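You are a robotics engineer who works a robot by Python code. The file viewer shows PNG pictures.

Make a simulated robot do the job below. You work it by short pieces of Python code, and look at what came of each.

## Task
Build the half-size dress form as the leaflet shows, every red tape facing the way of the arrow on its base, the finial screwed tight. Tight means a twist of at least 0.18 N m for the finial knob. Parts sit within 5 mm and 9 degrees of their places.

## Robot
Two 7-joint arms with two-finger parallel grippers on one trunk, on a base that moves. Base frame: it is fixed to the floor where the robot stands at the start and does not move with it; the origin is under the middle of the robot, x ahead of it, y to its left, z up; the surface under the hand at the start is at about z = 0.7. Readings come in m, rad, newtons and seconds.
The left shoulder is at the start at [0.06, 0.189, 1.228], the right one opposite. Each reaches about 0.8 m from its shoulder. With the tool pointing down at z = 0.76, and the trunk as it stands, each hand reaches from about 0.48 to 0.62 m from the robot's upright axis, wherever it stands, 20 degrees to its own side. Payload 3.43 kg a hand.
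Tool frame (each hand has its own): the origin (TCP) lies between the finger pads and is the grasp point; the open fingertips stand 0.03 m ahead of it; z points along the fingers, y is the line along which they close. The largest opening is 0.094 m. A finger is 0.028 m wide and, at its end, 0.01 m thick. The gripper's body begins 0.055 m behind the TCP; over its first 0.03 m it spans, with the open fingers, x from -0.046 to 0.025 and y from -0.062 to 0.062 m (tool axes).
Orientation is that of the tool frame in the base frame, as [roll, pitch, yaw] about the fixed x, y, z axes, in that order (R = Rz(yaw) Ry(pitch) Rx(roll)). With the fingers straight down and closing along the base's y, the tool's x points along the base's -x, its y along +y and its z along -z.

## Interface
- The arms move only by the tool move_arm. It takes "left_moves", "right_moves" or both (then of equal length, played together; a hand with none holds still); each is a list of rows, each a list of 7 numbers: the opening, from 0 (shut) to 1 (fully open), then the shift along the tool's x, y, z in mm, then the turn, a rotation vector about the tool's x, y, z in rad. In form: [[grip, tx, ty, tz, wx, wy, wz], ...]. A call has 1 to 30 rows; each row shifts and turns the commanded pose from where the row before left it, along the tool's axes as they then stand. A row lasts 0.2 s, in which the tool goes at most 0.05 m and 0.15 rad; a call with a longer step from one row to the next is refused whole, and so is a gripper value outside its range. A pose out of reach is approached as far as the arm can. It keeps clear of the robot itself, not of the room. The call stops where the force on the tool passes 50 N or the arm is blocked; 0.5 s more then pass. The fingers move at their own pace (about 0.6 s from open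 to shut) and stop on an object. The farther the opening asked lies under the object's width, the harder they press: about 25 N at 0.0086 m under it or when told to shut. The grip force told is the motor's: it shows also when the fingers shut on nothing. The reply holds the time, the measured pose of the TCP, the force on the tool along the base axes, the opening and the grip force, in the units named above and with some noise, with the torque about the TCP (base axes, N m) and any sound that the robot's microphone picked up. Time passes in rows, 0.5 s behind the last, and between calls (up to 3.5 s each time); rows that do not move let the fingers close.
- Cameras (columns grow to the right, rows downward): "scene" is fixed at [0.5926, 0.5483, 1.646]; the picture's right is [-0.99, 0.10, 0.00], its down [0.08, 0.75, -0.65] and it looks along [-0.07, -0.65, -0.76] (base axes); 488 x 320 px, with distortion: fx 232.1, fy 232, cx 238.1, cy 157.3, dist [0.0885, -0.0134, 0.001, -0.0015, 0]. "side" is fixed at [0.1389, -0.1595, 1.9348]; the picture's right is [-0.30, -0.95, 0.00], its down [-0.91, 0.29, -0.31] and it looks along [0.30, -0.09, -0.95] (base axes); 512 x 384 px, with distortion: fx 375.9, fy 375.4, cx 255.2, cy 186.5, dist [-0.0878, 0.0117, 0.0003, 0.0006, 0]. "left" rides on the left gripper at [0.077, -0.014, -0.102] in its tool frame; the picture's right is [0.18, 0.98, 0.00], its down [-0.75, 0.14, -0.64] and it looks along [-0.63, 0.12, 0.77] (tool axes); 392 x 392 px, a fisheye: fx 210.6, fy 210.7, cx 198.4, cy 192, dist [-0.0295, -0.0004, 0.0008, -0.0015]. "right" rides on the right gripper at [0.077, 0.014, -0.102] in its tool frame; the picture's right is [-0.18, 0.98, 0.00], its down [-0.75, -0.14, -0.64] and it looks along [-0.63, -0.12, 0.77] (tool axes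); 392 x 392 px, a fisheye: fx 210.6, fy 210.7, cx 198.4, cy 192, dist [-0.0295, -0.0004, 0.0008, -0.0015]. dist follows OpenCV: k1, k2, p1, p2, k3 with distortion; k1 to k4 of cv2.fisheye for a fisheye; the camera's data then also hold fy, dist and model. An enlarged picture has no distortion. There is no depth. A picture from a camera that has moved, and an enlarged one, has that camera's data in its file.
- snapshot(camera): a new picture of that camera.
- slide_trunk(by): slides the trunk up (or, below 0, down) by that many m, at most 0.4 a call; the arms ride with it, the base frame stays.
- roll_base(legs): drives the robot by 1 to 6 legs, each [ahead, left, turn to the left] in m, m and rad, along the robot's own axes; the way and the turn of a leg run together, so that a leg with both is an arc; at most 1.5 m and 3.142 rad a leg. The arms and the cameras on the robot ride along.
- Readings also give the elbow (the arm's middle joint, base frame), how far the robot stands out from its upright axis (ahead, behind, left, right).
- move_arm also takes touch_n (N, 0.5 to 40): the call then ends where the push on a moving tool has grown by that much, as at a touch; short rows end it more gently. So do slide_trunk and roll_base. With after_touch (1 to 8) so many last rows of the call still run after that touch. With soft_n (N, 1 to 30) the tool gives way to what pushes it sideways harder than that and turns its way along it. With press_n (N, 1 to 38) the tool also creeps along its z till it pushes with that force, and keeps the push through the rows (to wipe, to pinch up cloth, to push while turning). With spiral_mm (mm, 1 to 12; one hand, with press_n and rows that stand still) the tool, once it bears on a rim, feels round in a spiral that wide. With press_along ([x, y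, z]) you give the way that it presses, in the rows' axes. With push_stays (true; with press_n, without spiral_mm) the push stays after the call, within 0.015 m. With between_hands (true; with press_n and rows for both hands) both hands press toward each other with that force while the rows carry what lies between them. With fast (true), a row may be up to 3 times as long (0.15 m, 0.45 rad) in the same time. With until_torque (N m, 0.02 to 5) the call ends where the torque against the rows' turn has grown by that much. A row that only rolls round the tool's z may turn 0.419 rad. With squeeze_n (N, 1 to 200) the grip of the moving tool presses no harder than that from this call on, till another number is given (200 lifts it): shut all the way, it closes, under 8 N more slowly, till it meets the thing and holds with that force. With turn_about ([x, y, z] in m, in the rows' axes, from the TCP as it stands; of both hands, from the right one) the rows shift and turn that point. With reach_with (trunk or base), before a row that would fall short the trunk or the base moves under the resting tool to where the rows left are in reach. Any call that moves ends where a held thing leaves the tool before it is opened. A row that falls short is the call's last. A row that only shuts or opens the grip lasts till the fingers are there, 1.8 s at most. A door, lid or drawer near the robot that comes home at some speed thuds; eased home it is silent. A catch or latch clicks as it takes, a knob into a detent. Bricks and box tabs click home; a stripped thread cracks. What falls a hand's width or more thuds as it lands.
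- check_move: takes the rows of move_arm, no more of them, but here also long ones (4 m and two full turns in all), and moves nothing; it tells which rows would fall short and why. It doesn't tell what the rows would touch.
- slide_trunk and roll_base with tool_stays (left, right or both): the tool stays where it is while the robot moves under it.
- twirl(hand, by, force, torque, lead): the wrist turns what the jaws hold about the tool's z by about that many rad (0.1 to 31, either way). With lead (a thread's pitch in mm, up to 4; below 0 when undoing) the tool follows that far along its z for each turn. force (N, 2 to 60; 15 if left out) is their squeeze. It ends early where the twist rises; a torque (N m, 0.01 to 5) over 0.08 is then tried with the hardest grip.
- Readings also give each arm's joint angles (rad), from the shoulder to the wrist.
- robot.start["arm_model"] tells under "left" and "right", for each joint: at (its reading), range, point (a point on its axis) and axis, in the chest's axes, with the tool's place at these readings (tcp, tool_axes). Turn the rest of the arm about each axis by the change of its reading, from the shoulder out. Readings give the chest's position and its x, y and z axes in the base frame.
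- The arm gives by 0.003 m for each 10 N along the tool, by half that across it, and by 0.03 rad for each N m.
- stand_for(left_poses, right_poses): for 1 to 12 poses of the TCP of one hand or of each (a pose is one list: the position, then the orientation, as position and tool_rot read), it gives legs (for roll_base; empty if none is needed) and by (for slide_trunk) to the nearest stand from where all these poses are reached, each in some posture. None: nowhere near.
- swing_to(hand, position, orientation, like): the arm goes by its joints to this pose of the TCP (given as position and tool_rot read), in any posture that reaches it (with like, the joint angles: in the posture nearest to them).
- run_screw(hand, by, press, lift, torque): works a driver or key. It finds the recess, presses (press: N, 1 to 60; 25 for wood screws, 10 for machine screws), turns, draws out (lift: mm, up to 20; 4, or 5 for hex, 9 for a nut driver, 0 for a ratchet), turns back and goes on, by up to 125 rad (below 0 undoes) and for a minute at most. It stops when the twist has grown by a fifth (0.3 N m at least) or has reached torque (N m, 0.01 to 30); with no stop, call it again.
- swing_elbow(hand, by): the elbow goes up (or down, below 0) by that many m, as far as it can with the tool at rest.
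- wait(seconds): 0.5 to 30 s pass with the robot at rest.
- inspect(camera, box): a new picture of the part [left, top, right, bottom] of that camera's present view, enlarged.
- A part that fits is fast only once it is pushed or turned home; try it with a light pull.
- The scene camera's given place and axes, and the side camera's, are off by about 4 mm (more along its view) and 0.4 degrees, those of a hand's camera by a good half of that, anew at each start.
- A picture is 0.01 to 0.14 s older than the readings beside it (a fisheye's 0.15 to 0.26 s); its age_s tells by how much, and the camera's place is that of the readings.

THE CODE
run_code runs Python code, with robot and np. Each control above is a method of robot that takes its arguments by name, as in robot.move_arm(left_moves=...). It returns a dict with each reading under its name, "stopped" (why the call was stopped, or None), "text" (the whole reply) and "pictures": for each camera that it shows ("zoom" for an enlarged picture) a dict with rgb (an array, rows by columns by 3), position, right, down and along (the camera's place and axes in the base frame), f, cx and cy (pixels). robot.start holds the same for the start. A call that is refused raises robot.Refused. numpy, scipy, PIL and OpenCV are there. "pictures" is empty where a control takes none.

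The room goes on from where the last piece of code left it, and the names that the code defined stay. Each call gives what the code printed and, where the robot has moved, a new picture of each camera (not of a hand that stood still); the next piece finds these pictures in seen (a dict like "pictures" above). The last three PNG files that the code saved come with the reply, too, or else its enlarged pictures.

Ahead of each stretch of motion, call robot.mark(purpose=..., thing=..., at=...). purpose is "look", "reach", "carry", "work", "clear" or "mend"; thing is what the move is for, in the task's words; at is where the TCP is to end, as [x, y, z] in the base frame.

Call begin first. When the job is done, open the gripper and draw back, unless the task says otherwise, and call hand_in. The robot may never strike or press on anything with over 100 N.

Request:
begin()

```text
The code runs in /workdir/runs/start0.
time: 0.0
left_position: [0.3452, -0.0613, 1.1253]
left_tool_rot: [-3.14, 0.004, 3.141]
left_ft_force: [-0.1, -0.5, -0.4]
left_ft_torque: [0.04, -0.03, 0.0]
left_finger_gap: 0.0939
left_finger_force: 0.1
left_joint angles: [-0.716, 0.297, 0.264, 1.792, 0.002, 0.785, 0.716]
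left_elbow: [0.1798, 0.083, 1.4981]
right_position: [0.173, -0.5293, 1.0718]
right_tool_rot: [3.141, 0.0, -3.141]
right_ft_force: [-0.1, -0.4, 0.2]
right_ft_torque: [0.02, 0.0, -0.01]
right_finger_gap: 0.0939
right_finger_force: 0.1
right_joint angles: [1.25, 0.333, 0.326, 1.89, 0.0, 0.592, -1.25]
right_elbow: [0.1159, -0.3569, 1.483]
trunk travel left (down, up): [-0.8, 0.19]
robot x, y, heading: [0.0, -0.0001, -0.002]
stands out: [0.399, 0.23, 0.279, 0.591]
chest position: [0.0008, -0.0025, 1.228]
chest axes: [[1.0, 0.0, -0.0006], [0.0, 1.0, 0.0017], [0.0006, -0.0017, 1.0]]
at 0 s; pictures: scene, right, left, side
```

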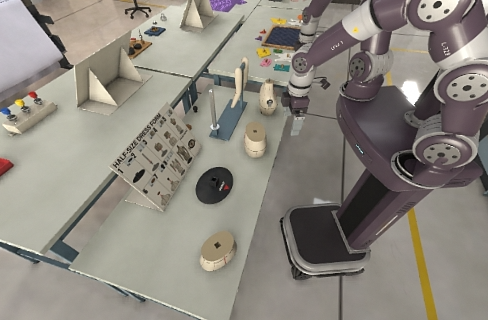

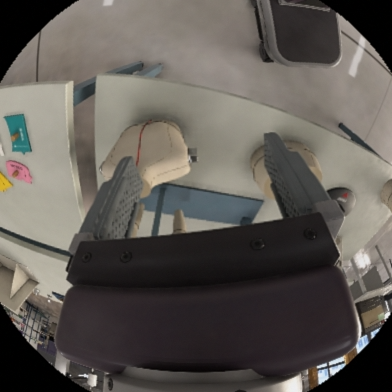

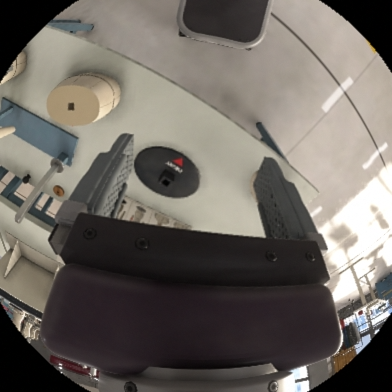

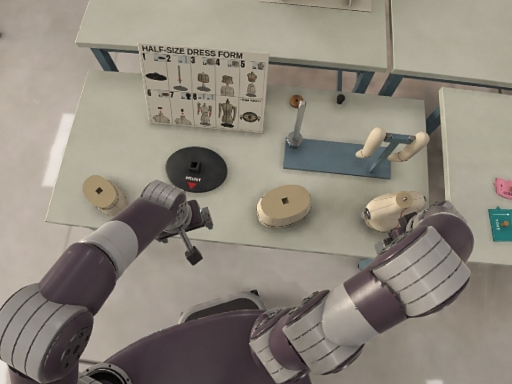

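```python
r=robot.inspect(camera="side",box=[135,40,275,135])
print(r['text'])
print({k:(v if k!='rgb' else v.shape) for k,v in r['pictures']['zoom'].items()})
r=robot.inspect(camera="side",box=[135,55,205,100])
r=robot.inspect(camera="side",box=[200,55,275,100])
print(robot.start.keys())
```

```text
3.58 times; it has an f, cx and cy of its own
{'position': array([ 0.1389, -0.1595,  1.9348]), 'right': array([-0.3018, -0.9534,  0.    ]), 'down': array([-0.9063,  0.2869, -0.3105]), 'along': array([ 0.296 , -0.0937, -0.9506]), 'f': 1344.6, 'cx': 440.3, 'cy': 552.9, 'age_s': 0.085, 'rgb': (384, 512, 3)}
dict_keys(['stopped', 'text', 'time', 'left_position', 'left_tool_rot', 'left_ft_force', 'left_ft_torque', 'left_finger_gap', 'left_finger_force', 'left_joint angles', 'left_elbow', 'right_position', 'right_tool_rot', 'right_ft_force', 'right_ft_torque', 'right_finger_gap', 'right_finger_force', 'right_joint angles', 'right_elbow', 'trunk travel left (down, up)', 'robot x, y, heading', 'stands out', 'chest position', 'chest axes', 'pictures', 'arm_model'])
at 0 s; pictures: 002_zoom.png, 003_zoom.png, 004_zoom.png
```

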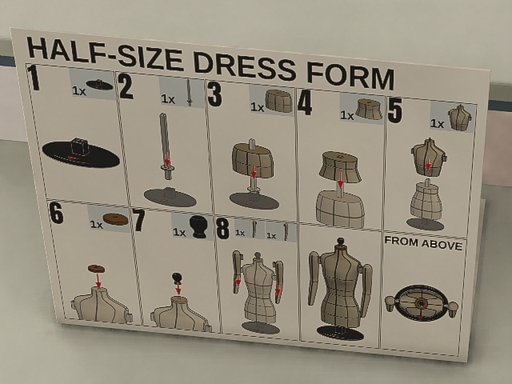

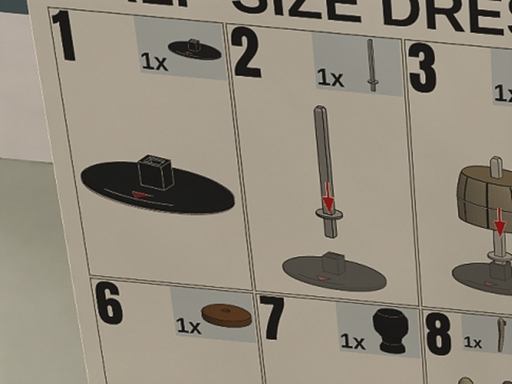

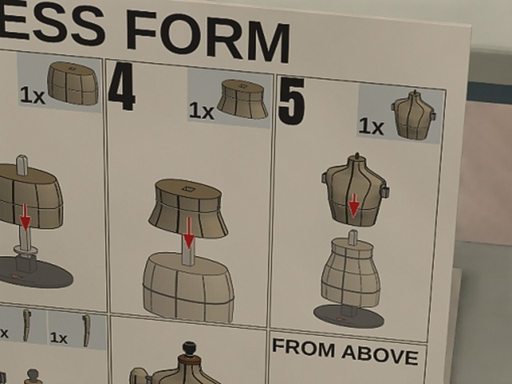

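```python
r=robot.inspect(camera="side",box=[145,88,200,130])
r=robot.inspect(camera="side",box=[190,90,245,132])
r=robot.inspect(camera="side",box=[215,92,270,134])
```

```text
at 0 s; pictures: 005_zoom.png, 006_zoom.png, 007_zoom.png
```

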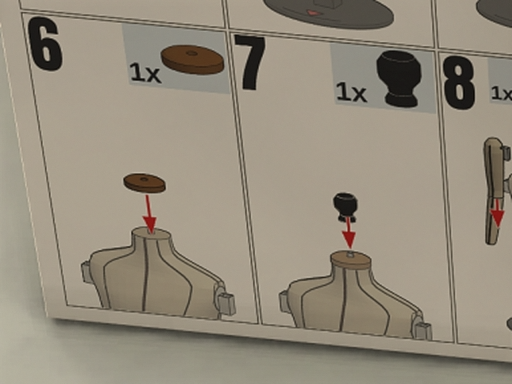

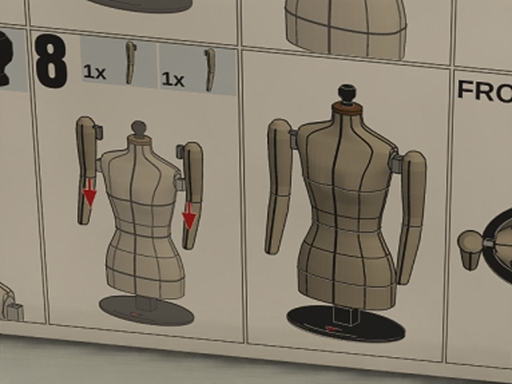

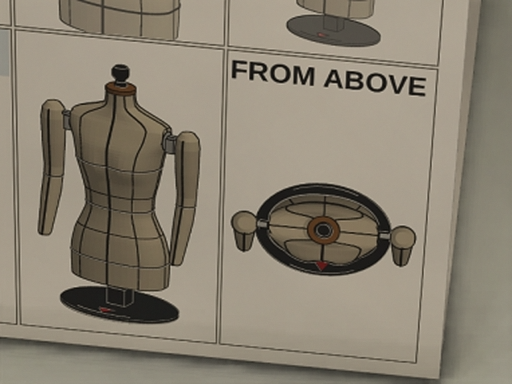

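```python
r=robot.inspect(camera="side",box=[270,85,440,200])
r=robot.inspect(camera="side",box=[345,170,440,240])
r=robot.inspect(camera="side",box=[70,135,240,230])
```

```text
at 0 s; pictures: 008_zoom.png, 009_zoom.png, 010_zoom.png
```

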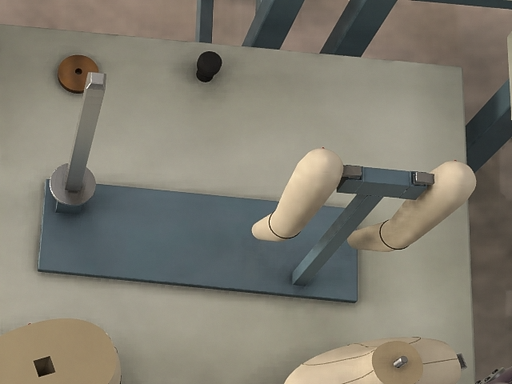

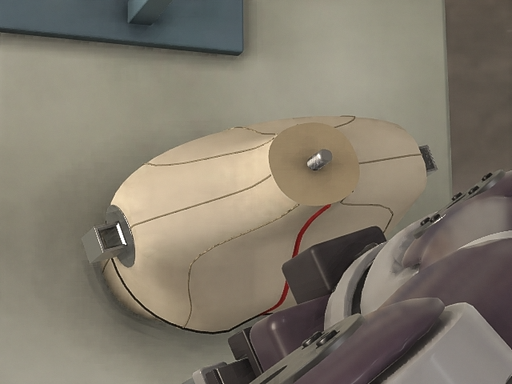

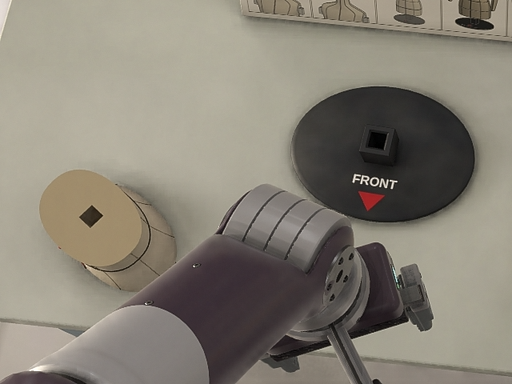

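```python
r=robot.inspect(camera="scene",box=[185,50,295,150])
r=robot.inspect(camera="scene",box=[180,110,290,210])
r=robot.inspect(camera="scene",box=[175,190,265,280])
```

```text
at 0 s; pictures: 011_zoom.png, 012_zoom.png, 013_zoom.png
```

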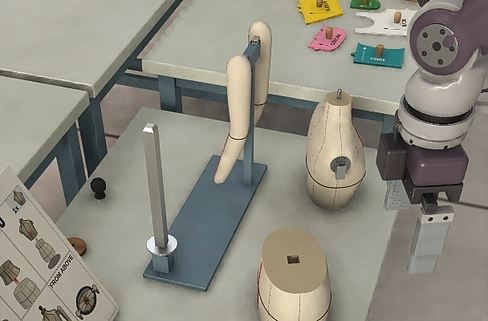

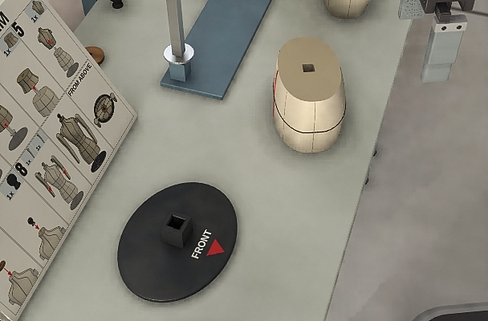

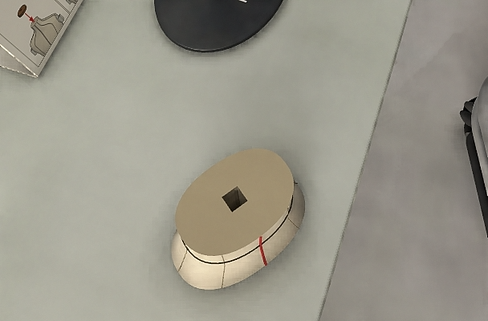

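```python
import cv2, pickle
from PIL import Image
from scipy.spatial.transform import Rotation as Rot
np.set_printoptions(precision=4,suppress=True)
Z={}
def zoom(name,cam,box):
    r=robot.inspect(camera=cam,box=box); Z[name]=r['pictures']['zoom']; return Z[name]
def ray(p,u,v):
    if 'dist' in p and p['dist'] is not None:
        K=np.array([[p['f'],0,p['cx']],[0,p.get('fy',p['f']),p['cy']],[0,0,1.]])
        pt=np.array([[[u,v]]],float)
        if 'fish' in str(p.get('model','')):
            x,y=cv2.fisheye.undistortPoints(pt,K,np.array(p['dist'],float))[0,0]
        else:
            x,y=cv2.undistortPoints(pt,K,np.array(p['dist'],float))[0,0]
    else:
        x=(u-p['cx'])/p['f']; y=(v-p['cy'])/p['f']
    d=x*np.array(p['right'])+y*np.array(p['down'])+np.array(p['along'])
    return np.array(p['position'],float), d/np.linalg.norm(d)
def proj(p,X):
    X=np.atleast_2d(np.array(X,float))-np.array(p['position'])
    c=np.stack([X@np.array(p['right']),X@np.array(p['down']),X@np.array(p['along'])],1)
    if 'dist' in p and p['dist'] is not None:
        K=np.array([[p['f'],0,p['cx']],[0,p.get('fy',p['f']),p['cy']],[0,0,1.]])
        if 'fish' in str(p.get('model','')):
            return cv2.fisheye.projectPoints(c[None],np.zeros(3),np.zeros(3),K,np.array(p['dist'],float))[0].reshape(-1,2)
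        return cv2.projectPoints(c,np.zeros(3),np.zeros(3),K,np.array(p['dist'],float))[0].reshape(-1,2)
    return np.stack([p['cx']+p['f']*c[:,0]/c[:,2],p['cy']+p['f']*c[:,1]/c[:,2]],1)
def atz(p,u,v,z):
    o,d=ray(p,u,v); return o+d*(z-o[2])/d[2]
def tri(*obs):
    A=np.zeros((3,3));b=np.zeros(3);rs=[]
    for p,u,v in obs:
        o,d=ray(p,u,v); M=np.eye(3)-np.outer(d,d); A+=M;b+=M@o; rs.append((o,M))
    X=np.linalg.solve(A,b)
    return X,np.array([np.linalg.norm(M@(X-o)) for o,M in rs])
for k,p in robot.start['pictures'].items(): print(k,{a:(v if a!='rgb' else v.shape) for a,v in p.items()})
zoom('arms_side','side',[350,120,435,180])
zoom('arms_scene','scene',[210,50,285,115])
zoom('arms_right','right',[120,170,220,250])
print(robot.start['arm_model'])
```

```text
scene {'position': array([0.5926, 0.5483, 1.646 ]), 'right': array([-0.995 ,  0.1001,  0.    ]), 'down': array([ 0.0758,  0.7529, -0.6537]), 'along': array([-0.0655, -0.6504, -0.7568]), 'f': 232.1, 'cx': 238.1, 'cy': 157.3, 'fy': 232.0, 'dist': array([ 0.0885, -0.0134,  0.001 , -0.0015,  0.    ]), 'model': 'radial', 'age_s': 0.102, 'rgb': (320, 488, 3)}
right {'position': array([ 0.0972, -0.515 ,  1.1739]), 'right': array([ 0.1833,  0.9831, -0.0003]), 'down': array([ 0.754 , -0.1404,  0.6417]), 'along': array([ 0.6309, -0.1178, -0.7669]), 'f': 210.6, 'cx': 198.4, 'cy': 192.0, 'fy': 210.7, 'dist': array([-0.0295, -0.0004,  0.0008, -0.0015]), 'model': 'fisheye', 'age_s': 0.198, 'rgb': (392, 392, 3)}
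left {'position': array([ 0.2687, -0.0759,  1.2271]), 'right': array([-0.1841,  0.9829, -0.0002]), 'down': array([0.7533, 0.1412, 0.6423]), 'along': array([ 0.6314,  0.1182, -0.7664]), 'f': 210.6, 'cx': 198.4, 'cy': 192.0, 'fy': 210.7, 'dist': array([-0.0295, -0.0004,  0.0008, -0.0015]), 'model': 'fisheye', 'age_s': 0.176, 'rgb': (392, 392, 3)}
side {'position': array([ 0.1389, -0.1595,  1.9348]), 'right': array([-0.3018, -0.9534,  0.    ]), 'down': array([-0.9063,  0.2869, -0.3105]), 'along': array([ 0.296 , -0.0937, -0.9506]), 'f': 375.9, 'cx': 255.2, 'cy': 186.5, 'fy': 375.4, 'dist': array([-0.0878,  0.0117,  0.0003,  0.0006,  0.    ]), 'model': 'radial', 'age_s': 0.085, 'rgb': (384, 512, 3)}
{'left': {'at': [-0.71646, 0.2974, 0.26372, 1.79158, 0.00105, 0.78575, 0.71558], 'range': [[-2.25147, 2.25147], [-0.31416, 2.70526], [-0.45379, 1.65806], [0.03491, 2.56563], [-2.86234, 2.86234], [-2.00713, 0.95993], [-3.00197, 3.00197]], 'point': [[0.0593, 0.1907, -0.0999], [0.0592, 0.1909, 0.0001], [0.0942, 0.1606, 0.152], [0.18, 0.086, 0.2681], [0.2448, 0.0296, 0.2319], [0.3433, -0.0564, 0.1025], [0.3435, -0.0567, 0.0325]], 'axis': [[-0.0006, 0.0017, 1.0], [0.6567, 0.7541, -0.0008], [0.6567, 0.7541, -0.0008], [0.6567, 0.7541, -0.0008], [-0.5355, 0.4671, 0.7036], [0.6562, 0.7546, -0.0016], [-0.0025, 0.0043, 1.0]], 'slides': [False, False, False, False, False, False, False], 'tcp': [0.3438, -0.0572, -0.1025], 'tool_axes': [[-1.0, 0.0002, -0.0025], [0.0002, 1.0, -0.0043], [0.0025, -0.0043, -1.0]]}, 'right': {'at': [1.24931, 0.33371, 0.32568, 1.88932, -0.00052, 0.59202, -1.24896], 'range': [[-2.25147, 2.25147], [-0.31416, 2.70526], [-0.45379, 1.65806], [0.03491, 2.56563], [-2.86234, 2.86234], [-2.00713, 0.95993], [-3.00197, 3.00197]], 'point': [[0.0593, -0.187, -0.0993], [0.0592, -0.1868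, 0.0007], [0.0756, -0.2359, 0.1508], [0.1149, -0.354, 0.2553], [0.1393, -0.4272, 0.203], [0.1719, -0.525, 0.0507], [0.1719, -0.5252, -0.0193]], 'axis': [[0.0006, -0.0017, -1.0], [0.9487, 0.316, 0.0001], [0.9487, 0.316, 0.0001], [0.9487, 0.316, 0.0001], [0.1771, -0.5315, -0.8284], [0.9486, 0.3164, -0.0002], [0.0006, -0.0025, -1.0]], 'slides': [False, False, False, False, False, False, False], 'tcp': [0.172, -0.5255, -0.1543], 'tool_axes': [[-1.0, 0.0, -0.0006], [0.0, 1.0, -0.0025], [0.0006, -0.0025, -1.0]]}}
at 0 s; pictures: 014_zoom.png, 015_zoom.png, 016_zoom.png
```

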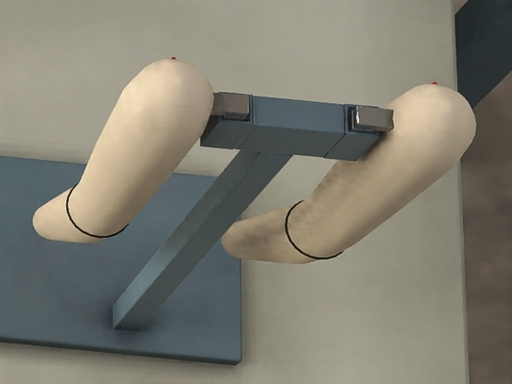

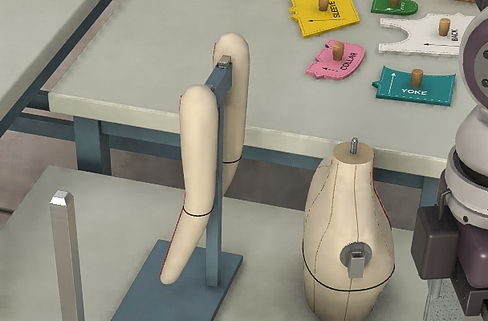

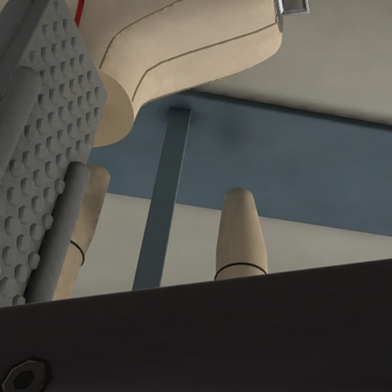

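```python
zoom('base_side','side',[155,138,240,202])
zoom('base_scene','scene',[175,158,256,212])
zoom('pole_side','side',[255,88,340,152])
```

```text
at 0 s; pictures: 017_zoom.png, 018_zoom.png, 019_zoom.png
```

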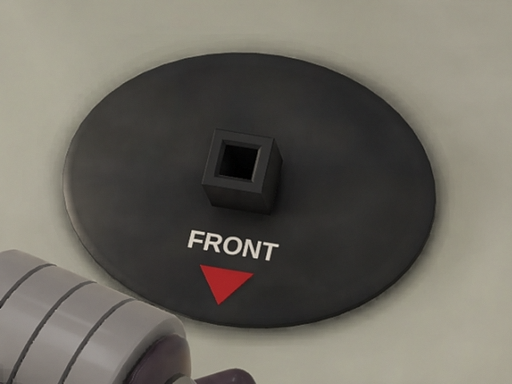

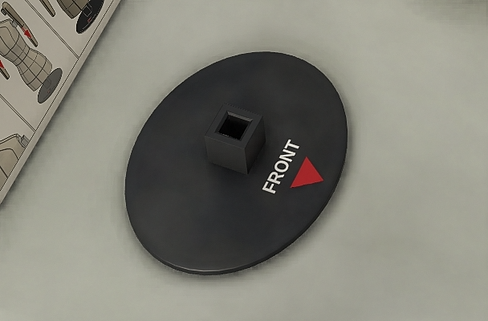

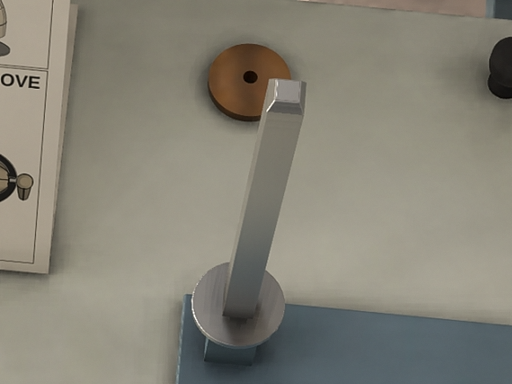

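```python
zoom('pole_scene','scene',[175,85,256,142])
zoom('hip_side','side',[243,172,328,236])
zoom('hip_scene','scene',[215,112,296,165])
```

```text
at 0 s; pictures: 020_zoom.png, 021_zoom.png, 022_zoom.png
```

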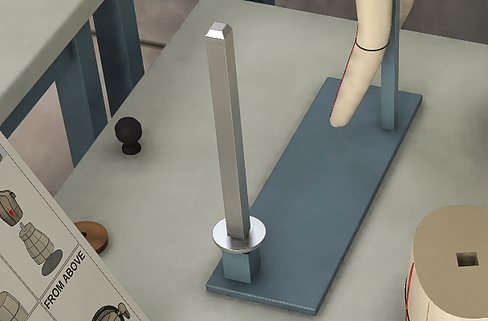

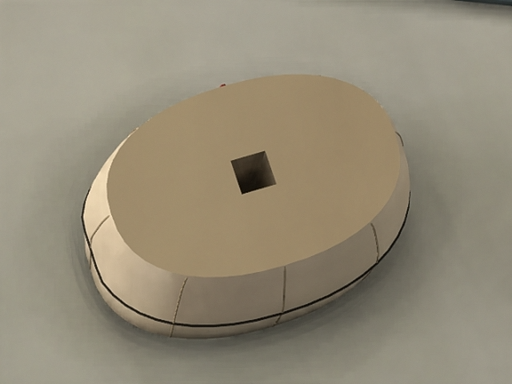

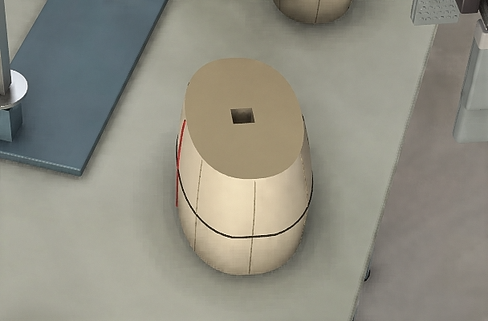

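```python
zoom('waist_side','side',[62,163,147,227])
zoom('waist_scene','scene',[177,222,258,275])
zoom('chest_scene','scene',[228,70,309,123])
```

```text
at 0 s; pictures: 023_zoom.png, 024_zoom.png, 025_zoom.png
```

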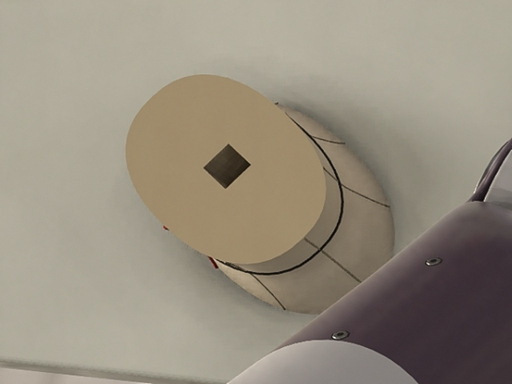

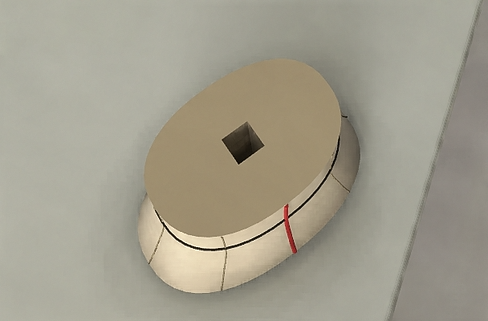

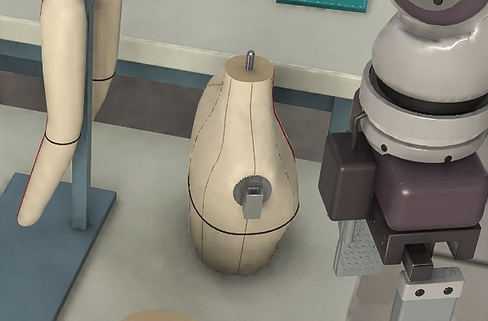

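```python
zoom('chest_side','side',[352,176,437,240])
zoom('cap_side','side',[275,75,360,139])
zoom('cap_scene','scene',[160,85,241,138])
```

```text
at 0 s; pictures: 026_zoom.png, 027_zoom.png, 028_zoom.png
```

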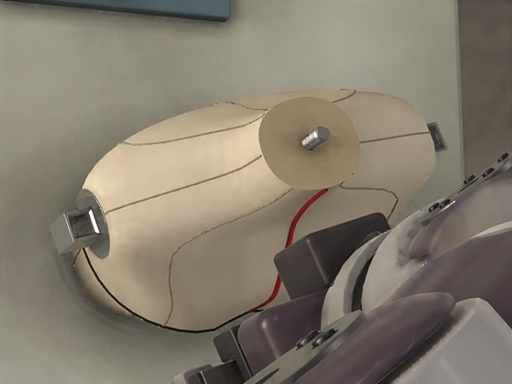

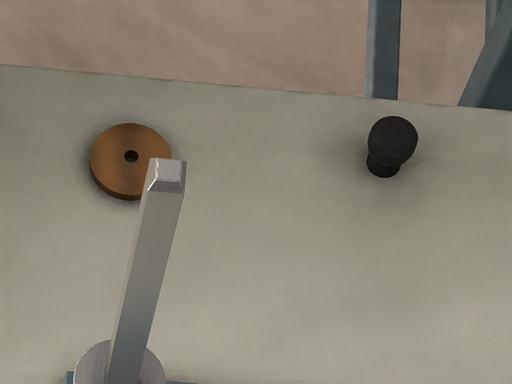

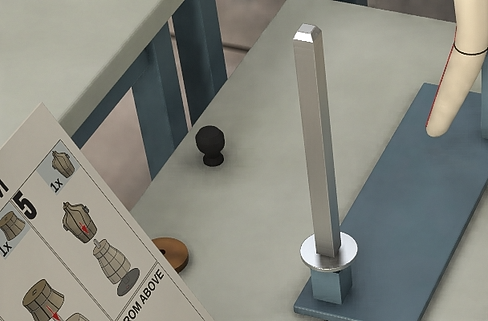

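```python
def T(n,*obs):
    X,e=tri(*[(Z[a] if isinstance(a,str) else a,u,v) for a,u,v in obs]); print(n,X,e*1000); return X
T('sock ctr',('base_side',239.5,161.5),('base_scene',234,125))
T('s++',('base_side',215,128),('base_scene',204,135))
T('s+-',('base_side',274,137),('base_scene',223,106))
T('s--',('base_side',262,194),('base_scene',263,116))
T('s-+',('base_side',202,183),('base_scene',244,144))
T('arrow tip',('base_side',219,305),('base_scene',323,180))
T('arrow l',('base_side',199.5,264.5),('base_scene',290,188))
T('arrow r',('base_side',253,273),('base_scene',307,157))
T('pole top',('pole_side',288,91),('pole_scene',217.5,27))
T('collar',('pole_side',239,304),('pole_scene',239,233))
T('hip hole',('hip_side',253.5,172.5),('hip_scene',243,116))
T('h1',('hip_side',231,160),('hip_scene',233,124))
T('h2',('hip_side',265,151),('hip_scene',231,109))
T('h3',('hip_side',276,184),('hip_scene',252.5,108))
T('h4',('hip_side',242,194),('hip_scene',255,122.5))
T('waist hole',('waist_side',227,166),('waist_scene',242.5,143))
T('w1',('waist_side',226,143.5),('waist_scene',221,140))
T('w2',('waist_side',251,165),('waist_scene',247,121))
T('w3',('waist_side',228,189),('waist_scene',264,146))
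T('w4',('waist_side',203.5,167),('waist_scene',238,165))
T('stud top',('chest_side',322,132),('chest_scene',251,52))
T('neck top',('chest_side',309,144),('chest_scene',249.5,68))
T('chest sock',('chest_side',81,224),('chest_scene',254,191))
T('cap',('cap_side',131.5,156),('cap_scene',166,252))
T('finial top',('cap_side',393,139),('cap_scene',210,138))
T('rack corner',('pole_side',185,295),('pole_scene',206,285))
```

```text
sock ctr [ 0.6433 -0.1026  0.7465] [1.9132 1.9132]
s++ [ 0.6671 -0.0945  0.7476] [1.8774 1.8774]
s+- [ 0.6524 -0.1249  0.7436] [2.7255 2.7255]
s-- [ 0.6203 -0.1096  0.746 ] [2.1714 2.1714]
s-+ [ 0.6354 -0.0795  0.7517] [1.3615 1.3615]
arrow tip [ 0.5763 -0.0672  0.7111] [1.9035 1.9035]
arrow l [ 0.6032 -0.0625  0.7111] [2.2184 2.2184]
arrow r [ 0.5882 -0.0905  0.7118] [2.6723 2.6723]
pole top [ 0.6264 -0.4565  0.9983] [1.8488 1.8488]
collar [ 0.6262 -0.4568  0.7613] [2.3896 2.3896]
hip hole [ 0.4141 -0.3442  0.8094] [2.4017 2.4017]
h1 [ 0.4242 -0.3353  0.8091] [2.3666 2.3666]
h2 [ 0.4233 -0.3537  0.8098] [2.3486 2.3486]
h3 [ 0.4045 -0.3532  0.8098] [2.5303 2.5303]
h4 [ 0.405  -0.3347  0.8096] [2.3385 2.3385]
waist hole [0.638  0.2195 0.7785] [1.9151 1.9151]
w1 [0.6508 0.217  0.7802] [1.7448 1.7448]
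w2 [0.6345 0.2063 0.7789] [1.7722 1.7722]
w3 [0.6251 0.2219 0.7768] [1.9801 1.9801]
w4 [0.6414 0.2323 0.7782] [2.0516 2.0516]
stud top [ 0.29   -0.6578  0.92  ] [2.4936 2.4936]
neck top [ 0.2893 -0.6579  0.9026] [2.0866 2.0866]
chest sock [ 0.2959 -0.5616  0.8291] [2.4422 2.4422]
cap [ 0.7894 -0.5269  0.7131] [4.3155 4.3155]
finial top [ 0.7455 -0.6835  0.7282] [2.2832 2.2832]
rack corner [ 0.6643 -0.4412  0.7077] [2.1809 2.1809]
at 0 s; pictures: none, as the robot has not moved
```

```python
def seg(p,seed,tol=12):
    im=cv2.GaussianBlur(p['rgb'],(3,3),0)
    m=np.zeros((im.shape[0]+2,im.shape[1]+2),np.uint8)
    cv2.floodFill(im.copy(),m,seed,(0,0,0),(tol,)*3,(tol,)*3,cv2.FLOODFILL_MASK_ONLY|cv2.FLOODFILL_FIXED_RANGE|4|(255<<8))
    m=m[1:-1,1:-1]
    cs,_=cv2.findContours(m,cv2.RETR_EXTERNAL,cv2.CHAIN_APPROX_NONE)
    return max(cs,key=len)[:,0,:]
outs=[]
for n,seed,z,tol in [('hip_side',(200,170),0.8095,9),('hip_scene',(240,85),0.8095,9),('waist_side',(180,130),0.7785,9),('waist_scene',(200,170),0.7785,9)]:
    c=seg(Z[n],seed,tol)
    P=np.array([atz(Z[n],u,v,z) for u,v in c])
    (cx,cy),(w,h),a=cv2.minAreaRect((P[:,:2]*1000).astype(np.float32))
    e=cv2.fitEllipse((P[:,:2]*1000).astype(np.float32))
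    print(n,cx,cy,w,h,a,e)
    im=Z[n]['rgb'].copy(); cv2.polylines(im,[c.astype(np.int32)],True,(0,255,0),1); outs.append(cv2.resize(im,(512,384)))
Image.fromarray(np.vstack([np.hstack(outs[:2]),np.hstack(outs[2:])])).save('seg.png')
```

```text
hip_side 415.6990661621094 -345.7594299316406 102.11715698242188 155.40911865234375 5.172226428985596 ((414.0525817871094, -342.2085876464844), (105.10530853271484, 164.5265350341797), 6.119128227233887)
hip_scene 411.7886962890625 -343.4213562011719 152.0305633544922 101.28863525390625 84.82384490966797 ((411.56280517578125, -343.25994873046875), (102.10104370117188, 156.5344696044922), 179.51065063476562)
waist_side 639.1472778320312 220.37005615234375 125.80866241455078 88.60787200927734 28.072063446044922 ((639.0875244140625, 220.2250213623047), (89.83355712890625, 128.87417602539062), 121.36434173583984)
waist_scene 635.4921875 222.00704956054688 126.85200500488281 88.71539306640625 31.100139617919922 ((635.1900634765625, 221.29721069335938), (90.07083129882812, 129.6514892578125), 120.94271087646484)
at 0 s; pictures: seg.png
```

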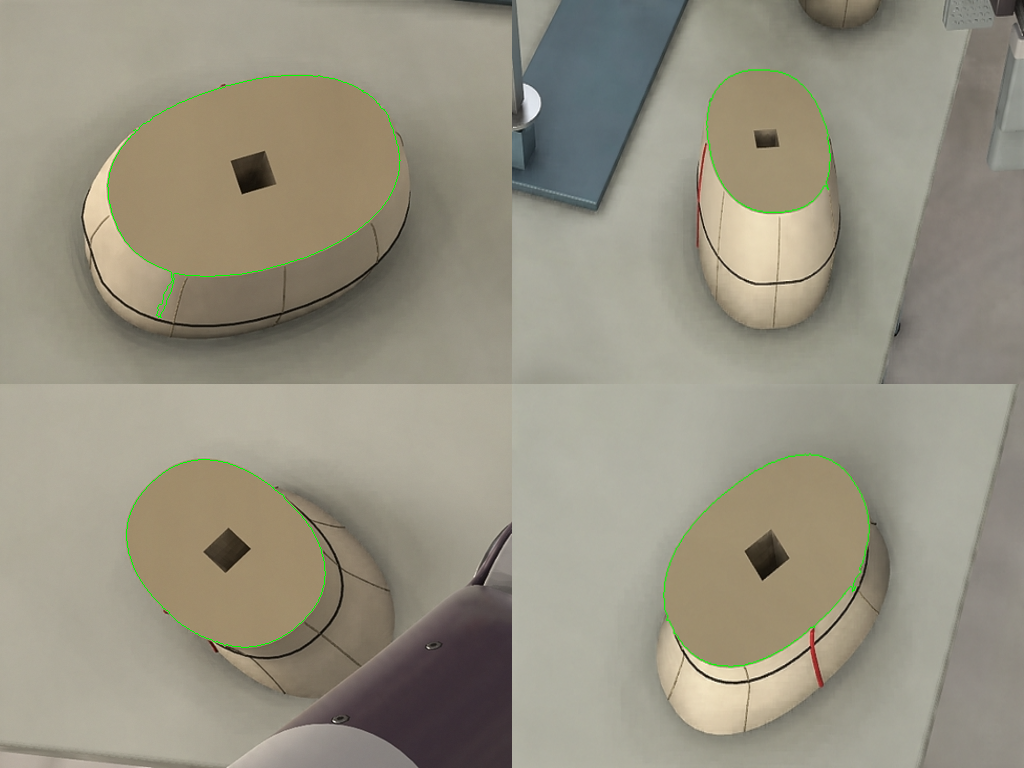

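```python
S=robot.start['pictures']
for n,(u,v) in dict(nl=(45,221),fl=(89,70),fr=(424,99),edge=(250,245),edge2=(340,254)).items(): print(n,atz(S['side'],u,v,0.70))
for n,(u,v) in dict(a=(234,319),b=(262,200),c=(288,110)).items(): print(n,atz(S['scene'],u,v,0.70))
# top-down mosaic at table height
xs=np.arange(1.1,-0.3,-0.002); ys=np.arange(0.6,-1.0,-0.002)
G=np.array([[x,y,0.70] for x in xs for y in ys])
outs=[]
for c in ['side','scene']:
    uv=proj(S[c],G).reshape(len(xs),len(ys),2).astype(np.float32)
    im=cv2.remap(S[c]['rgb'],uv[...,0],uv[...,1],cv2.INTER_CUBIC)
    for x in np.arange(-0.2,1.1,0.1):
        r=int((1.1-x)/0.002); cv2.line(im,(0,r),(799,r),(255,255,0),1) if False else None
        cv2.putText(im,'%.1f'%x,(0,r),0,0.4,(255,255,0))
        for y in np.arange(-0.9,0.6,0.1):
            cv2.circle(im,(int((0.6-y)/0.002),r),1,(255,0,0),-1)
    for y in np.arange(-0.9,0.6,0.1): cv2.putText(im,'%.1f'%y,(int((0.6-y)/0.002)-10,12),0,0.4,(255,255,0))
    Image.fromarray(im).save('top_%s.png'%c)
zoom('robot_scene','scene',[250,60,450,300])
Image.fromarray(Z['robot_scene']['rgb']).save('robot.png')
```

```text
nl [0.623  0.4489 0.7   ]
fl [1.1861 0.2002 0.7   ]
fr [ 0.6651 -1.0045  0.7   ]
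edge [ 0.335  -0.2036  0.7   ]
edge2 [ 0.2166 -0.4763  0.7   ]
a [0.5939 0.4319 0.7   ]
b [0.4267 0.0064 0.7   ]
c [ 0.1479 -0.636   0.7   ]
at 0 s; pictures: top_side.png, top_scene.png, robot.png
```

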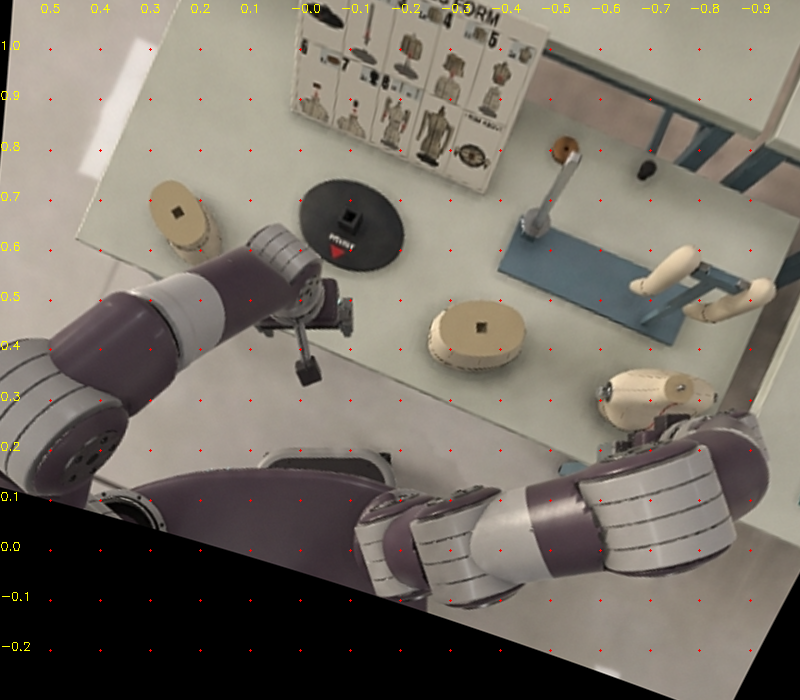

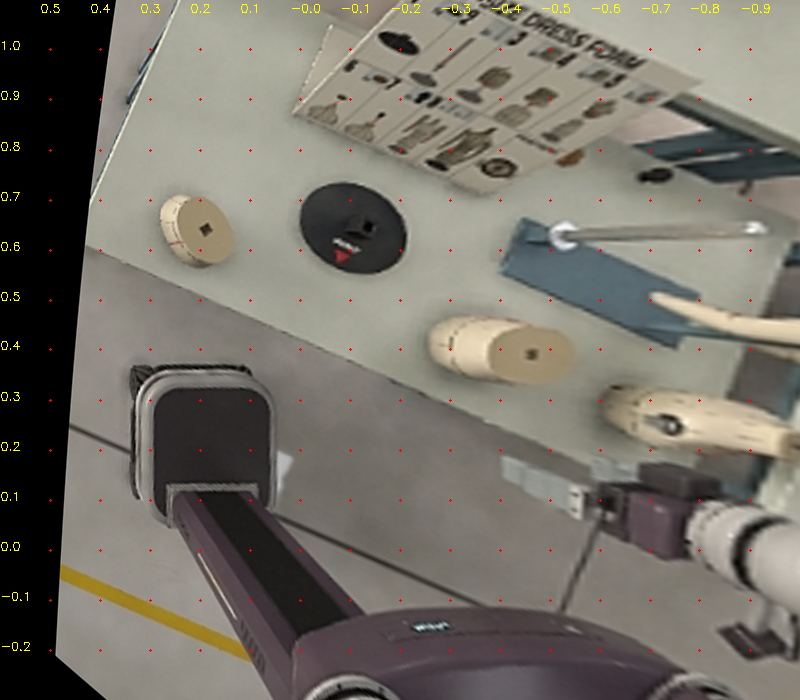

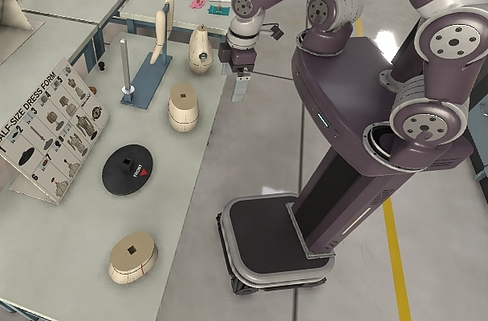

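```python
zoom('base_left','left',[128,132,208,212])
zoom('hip_left','left',[42,60,126,144])
zoom('pole_left','left',[5,145,95,235])
for n in ['base_left','hip_left','pole_left']: print({a:(v if a!='rgb' else v.shape) for a,v in Z[n].items()})
```

```text
{'position': array([ 0.2687, -0.0759,  1.2271]), 'right': array([-0.1841,  0.9829, -0.0002]), 'down': array([0.7533, 0.1412, 0.6423]), 'along': array([ 0.6314,  0.1182, -0.7664]), 'f': 962.7, 'cx': 346.4, 'cy': 295.3, 'age_s': 0.176, 'rgb': (392, 392, 3)}
{'position': array([ 0.2687, -0.0759,  1.2271]), 'right': array([-0.1841,  0.9829, -0.0002]), 'down': array([0.7533, 0.1412, 0.6423]), 'along': array([ 0.6314,  0.1182, -0.7664]), 'f': 472.4, 'cx': 565.2, 'cy': 491.8, 'age_s': 0.176, 'rgb': (392, 392, 3)}
{'position': array([ 0.2687, -0.0759,  1.2271]), 'right': array([-0.1841,  0.9829, -0.0002]), 'down': array([0.7533, 0.1412, 0.6423]), 'along': array([ 0.6314,  0.1182, -0.7664]), 'f': 441.2, 'cx': 629.7, 'cy': 202.7, 'age_s': 0.176, 'rgb': (392, 392, 3)}
at 0 s; pictures: 030_zoom.png, 031_zoom.png, 032_zoom.png
```

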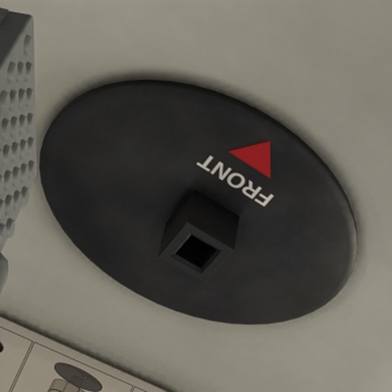

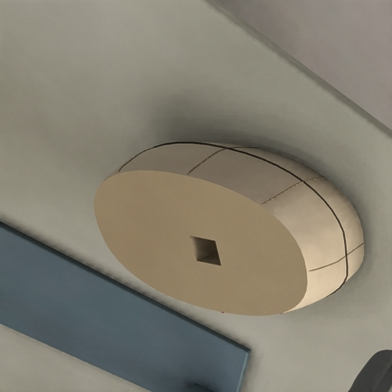

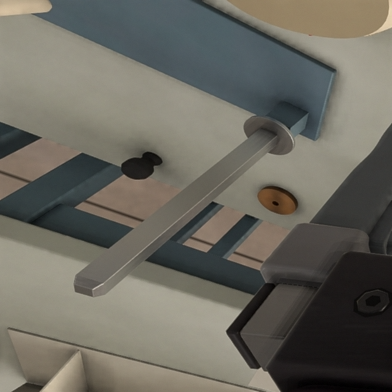

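```python
zoom('chest_right','right',[95,105,205,215])
zoom('under_right','right',[50,20,200,170])
zoom('under_scene','scene',[0,170,200,320])
```

```text
at 0 s; pictures: 033_zoom.png, 034_zoom.png, 035_zoom.png
```

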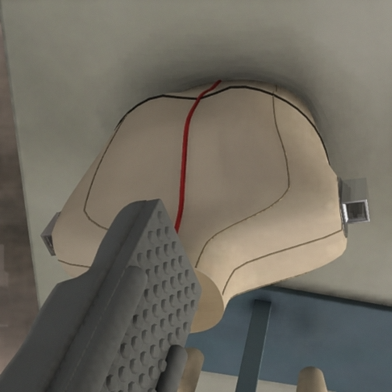

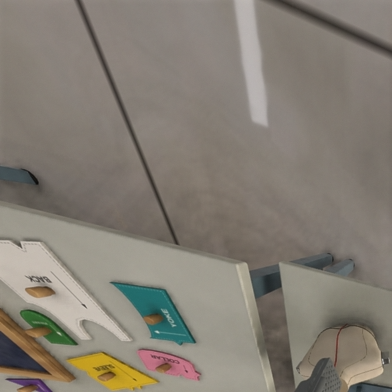

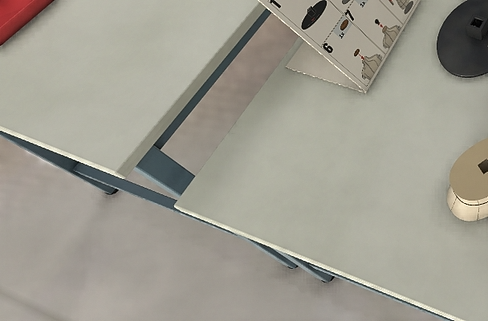

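```python
from scipy.optimize import least_squares
OBS={
's++':[('base_side',215,128),('base_scene',204,135),('base_left',210,288)],
's+-':[('base_side',274,137),('base_scene',223,106),('base_left',160,258)],
's--':[('base_side',262,194),('base_scene',263,116),('base_left',186,222)],
's-+':[('base_side',202,183),('base_scene',244,144),('base_left',236,249)],
'atip':[('base_side',219,305),('base_scene',323,180),('base_left',270,140)],
'al':[('base_side',199.5,264.5),('base_scene',290,188),('base_left',271,179)],
'ar':[('base_side',253,273),('base_scene',307,157),('base_left',228,152)],
'ptop':[('pole_side',288,91),('pole_scene',217.5,27)],
'collar':[('pole_side',239,304),('pole_scene',239,233),('pole_left',269,135)],
'h1':[('hip_side',231,160),('hip_scene',233,124),('hip_left',221,265.5)],
'h2':[('hip_side',265,151),('hip_scene',231,109),('hip_left',196,261)],
'h3':[('hip_side',276,184),('hip_scene',252.5,108),('hip_left',190,236)],
'h4':[('hip_side',242,194),('hip_scene',255,122.5),('hip_left',215,240)],
'w1':[('waist_side',226,143.5),('waist_scene',221,140)],
'w2':[('waist_side',251,165),('waist_scene',247,121)],
'w3':[('waist_side',228,189),('waist_scene',264,146)],
'w4':[('waist_side',203.5,167),('waist_scene',238,165)],
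'stud':[('chest_side',322,132),('chest_scene',251,52)],
'neck':[('chest_side',309,144),('chest_scene',249.5,68)],
'csock':[('chest_side',81,224),('chest_scene',254,191),('chest_right',356.5,211)],
'cap':[('cap_side',131.5,156),('pole_left',277,203)],
'fin':[('cap_side',393,139),('cap_scene',210,138),('pole_left',137,168)],
}
CAMS=['side','scene','left','right']
def camof(n): return [c for c in CAMS if n.endswith(c)][0]
CORR={c:np.zeros(6) for c in CAMS}
def fix(p,c,x=None):
    x=CORR[c] if x is None else x
    B=np.stack([p['right'],p['down'],p['along']],1)
    B2=B@Rot.from_rotvec(x[3:]).as_matrix()
    q=dict(p); q['position']=np.array(p['position'])+B@x[:3]; q['right'],q['down'],q['along']=B2.T
    return q
KNOWN={}
def bundle(verbose=True):
    names=list(OBS)
    X0=np.array([tri(*[(Z[a],u,v) for a,u,v in OBS[n]])[0] if n not in KNOWN else KNOWN[n][0] for n in names])
    def res(x):
        C={c:x[6*i:6*i+6] for i,c in enumerate(CAMS)}; X=x[24:].reshape(-1,3); r=[]
        P={}
        for n,Xi in zip(names,X):
            for a,u,v in OBS[n]:
                if a not in P: P[a]=fix(Z[a],camof(a),C[camof(a)])
                r+=list((proj(P[a],Xi)[0]-[u,v])/1.0)
            if n in KNOWN: r+=list((Xi-KNOWN[n][0])/KNOWN[n][1])
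        for c in CAMS:
            k=1 if c in('side','scene') else 0.55
            r+=list(C[c]/(k*np.array([.003,.003,.005,.005,.005,.005])))
        return np.array(r)
    s=least_squares(res,np.r_[np.zeros(24),X0.ravel()],loss='soft_l1',x_scale=0.001)
    for i,c in enumerate(CAMS): CORR[c]=s.x[6*i:6*i+6]
    PT=dict(zip(names,s.x[24:].reshape(-1,3)))
    if verbose:
        for c in CAMS: print(c,CORR[c]*1000)
        for n in names: print(n,PT[n],[np.round(proj(fix(Z[a],camof(a)),PT[n])[0]-[u,v],1).tolist() for a,u,v in OBS[n]])
    return PT
PT=bundle()
print('foot',atz(S['left'],258,123,0.03),atz(S['left'],285,158,0.03),atz(S['left'],88,27,0.03),atz(Z['under_right'],353,263,0.03))
```

```text
side [-0.2255 -0.3536 -2.1788 -0.6991 -1.4518  1.3998]
scene [-0.786  -1.4157  0.8948 -0.1649 -2.3116  0.9169]
left [ 0.2018 -0.3962  0.495   0.5909 -0.5044 -1.631 ]
right [ 0.1517 -0.0691 -0.0216  0.0775  0.1664  0.0283]
s++ [ 0.668  -0.0912  0.7533] [[-3.9, -0.4], [0.4, 0.1], [-2.4, -0.7]]
s+- [ 0.654  -0.1233  0.7474] [[-0.9, 0.3], [-1.1, -0.9], [-0.3, -0.8]]
s-- [ 0.6218 -0.1085  0.7494] [[0.2, -0.4], [-0.2, -0.7], [1.0, -0.6]]
s-+ [ 0.6371 -0.0777  0.7519] [[0.0, 0.4], [0.7, 3.1], [-1.6, 2.2]]
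atip [ 0.5777 -0.0659  0.7138] [[0.3, -0.1], [0.5, 0.4], [0.1, 0.4]]
al [ 0.6048 -0.0613  0.7144] [[0.2, -0.2], [-0.2, -0.2], [0.5, -0.2]]
ar [ 0.59   -0.0896  0.7147] [[0.5, 0.2], [-0.9, -0.6], [1.2, -0.1]]
ptop [ 0.628  -0.4559  0.9991] [[-0.0, 0.1], [-0.2, -0.1]]
collar [ 0.6278 -0.4559  0.7625] [[0.3, 0.3], [-0.1, -0.0], [0.2, 0.8]]
h1 [ 0.4259 -0.3343  0.8103] [[0.2, 0.2], [0.0, -0.1], [0.1, 0.3]]
h2 [ 0.4252 -0.3526  0.8112] [[-0.1, -0.2], [-0.0, -0.2], [0.2, -0.4]]
h3 [ 0.4065 -0.3522  0.8109] [[-0.3, -0.0], [-0.4, -0.0], [-0.2, -0.4]]
h4 [ 0.4067 -0.3337  0.8106] [[0.2, 0.2], [0.1, 0.1], [0.0, 0.5]]
w1 [0.6518 0.2179 0.7847] [[0.0, -0.2], [0.2, 0.1]]
w2 [0.6356 0.2072 0.7833] [[0.0, -0.2], [0.2, 0.1]]
w3 [0.6262 0.2228 0.7813] [[-0.0, 0.1], [-0.1, -0.0]]
w4 [0.6425 0.2331 0.7827] [[-0.0, 0.2], [-0.2, -0.1]]
stud [ 0.2916 -0.6578  0.9195] [[-0.0, 0.1], [-0.1, -0.0]]
neck [ 0.2907 -0.6578  0.9021] [[0.0, -0.3], [0.6, 0.3]]
csock [ 0.2977 -0.5611  0.8291] [[0.0, -0.1], [0.2, 0.1], [0.0, -0.0]]
cap [ 0.7972 -0.5289  0.7073] [[-0.1, -0.0], [-0.1, -0.2]]
fin [ 0.7475 -0.6831  0.7281] [[0.2, 0.2], [0.0, 0.6], [-0.2, 1.6]]
foot [0.6431 0.3672 0.03  ] [0.8396 0.6455 0.03  ] [ 0.1658 -0.7353  0.03  ] [ 0.161  -0.7215  0.03  ]
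at 0 s; pictures: none, as the robot has not moved
```

```python
AM=robot.start['arm_model']
def fk(hand,q,base=(0,0,0),cz=1.228,pts=False):
    m=AM[hand]; R=np.eye(3); t=np.zeros(3); P=[]
    for i in range(7):
        p=np.array(m['point'][i]); a=np.array(m['axis'][i]); a=a/np.linalg.norm(a)
        P.append(R@p+t)
        Ri=Rot.from_rotvec(a*(q[i]-m['at'][i])).as_matrix()
        t=R@(p-Ri@p)+t; R=R@Ri
    tcp=R@np.array(m['tcp'])+t; Rt=R@np.array(m['tool_axes']).T
    B=Rot.from_euler('z',base[2]).as_matrix(); o=np.array([base[0],base[1],cz])+B@[0.0008,-0.0025,0]
    if pts: return np.array([B@p+o for p in P+[tcp]]),B@Rt
    return B@tcp+o,B@Rt
def ik(hand,pos,R,base,cz,q0=None):
    m=AM[hand]; lo,hi=np.array(m['range']).T
    q0=np.array(m['at'] if q0 is None else q0,float)
    def res(q):
        p,Rq=fk(hand,q,base,cz)
        return np.r_[(p-pos)*10,Rot.from_matrix(R.T@Rq).as_rotvec(),0.002*(q-q0)]
    s=least_squares(res,np.clip(q0,lo+0.021,hi-0.021),bounds=(lo+0.02,hi-0.02))
    p,Rq=fk(hand,s.x,base,cz)
    return s.x,np.linalg.norm(p-pos),np.linalg.norm(Rot.from_matrix(R.T@Rq).as_rotvec())
def Rdown(xdeg,tilt=0):
    # fingers down, tool x at heading xdeg; tilt>0 leans the hand's back toward +x
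    a=np.radians(xdeg); x=np.array([np.cos(a),np.sin(a),0]); z=np.array([0,0,-1.]); y=np.cross(z,x)
    R=np.stack([x,y,z],1)
    return R@Rot.from_euler('y',-np.radians(tilt)).as_matrix()
print(Rdown(180), Rdown(0,20))
TH=np.radians(-23.7); NU=np.array([np.cos(TH),np.sin(TH)]); NV=np.array([-np.sin(TH),np.cos(TH)])
def uv(p): return np.array([np.dot(p[:2],NU),np.dot(p[:2],NV)])
def xy(u,v): return u*NU+v*NV
# black line on hip
def darkpts(p,box,thr):
    g=p['rgb'].astype(float).mean(2); l,t,r,b=box; out=[]
    for u in range(l,r,4):
        col=g[t:b,u]; v=np.argmin(col)
        if col[v]<thr: out.append((u,v+t))
    return out
D={'hip_side':darkpts(Z['hip_side'],(95,225,400,335),60),'hip_scene':darkpts(Z['hip_scene'],(186,190,308,245),90),'hip_left':darkpts(Z['hip_left'],(130,138,325,215),55)}
hc=np.mean([PT[k] for k in['h1','h2','h3','h4']],0); print(hc)
def res(x):
    a,b,n,z,yaw=x; r=[]
    for k,l in D.items():
        p=fix(Z[k],camof(k))
        for u,v in l:
            P=atz(p,u,v,z)-hc; c,s=np.cos(yaw),np.sin(yaw); X=c*P[0]+s*P[1];Y=-s*P[0]+c*P[1]
            r.append(((abs(X/b)**n+abs(Y/a)**n)**(1/n)-1)*60)
    return r
s=least_squares(res,[.087,.06,2.3,.755,0],loss='soft_l1',x_scale=[.01,.01,1,.01,.1]); print(s.x,np.std(s.fun),np.median(abs(s.fun)))
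for k,seed in [('hip_scene',(240,85)),('hip_left',(150,210))]:
    c=seg(Z[k],seed,8); P=np.array([atz(fix(Z[k],camof(k)),u,v,hc[2]) for u,v in c]); print(cv2.fitEllipse((P[:,:2]*1000).astype(np.float32)),cv2.minAreaRect((P[:,:2]*1000).astype(np.float32)))
# yaws
for k in ['base_side','base_scene','base_left']:
    p=fix(Z[k],camof(k)); g=lambda n:[atz(p,u,v,0.7143) for a,u,v in OBS[n] if a==k][0]
    d=g('al')-g('ar'); 
    gg=lambda n:[atz(p,u,v,0.749) for a,u,v in OBS[n] if a==k][0]
    c=np.mean([gg(n) for n in['s++','s+-','s--','s-+']],0); e=g('atip')-c
    print(k,np.degrees(np.arctan2(d[1],d[0]))+90,c,np.degrees(np.arctan2(e[1],e[0])))
```

```text
[[-1.  0.  0.]
 [ 0.  1.  0.]
 [ 0.  0. -1.]] [[ 0.9397  0.     -0.342 ]
 [ 0.     -1.      0.    ]
 [-0.342   0.     -0.9397]]
[ 0.4161 -0.3432  0.8108]
[0.0926 0.0653 2.2001 0.7557 0.0079] 0.7197381587843796 0.21457228793893113
((415.19390869140625, -343.6634826660156), (101.58021545410156, 155.977294921875), 179.5813446044922) ((415.2020263671875, -343.9156188964844), (152.0166015625, 100.27899932861328), 85.57672882080078)
((411.36724853515625, -338.3743896484375), (104.37934875488281, 170.2447967529297), 10.549368858337402) ((413.68890380859375, -335.6211242675781), (101.92879486083984, 168.92236328125), 5.875030040740967)
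base_side 152.9170893707399 [ 0.6457 -0.1007  0.749 ] 152.84524153029307
base_scene 151.3317293194373 [ 0.6452 -0.1015  0.749 ] 152.05632490995723
base_left 153.0170033472186 [ 0.6464 -0.0996  0.749 ] 154.0283536106319
at 0 s; pictures: none, as the robot has not moved
```

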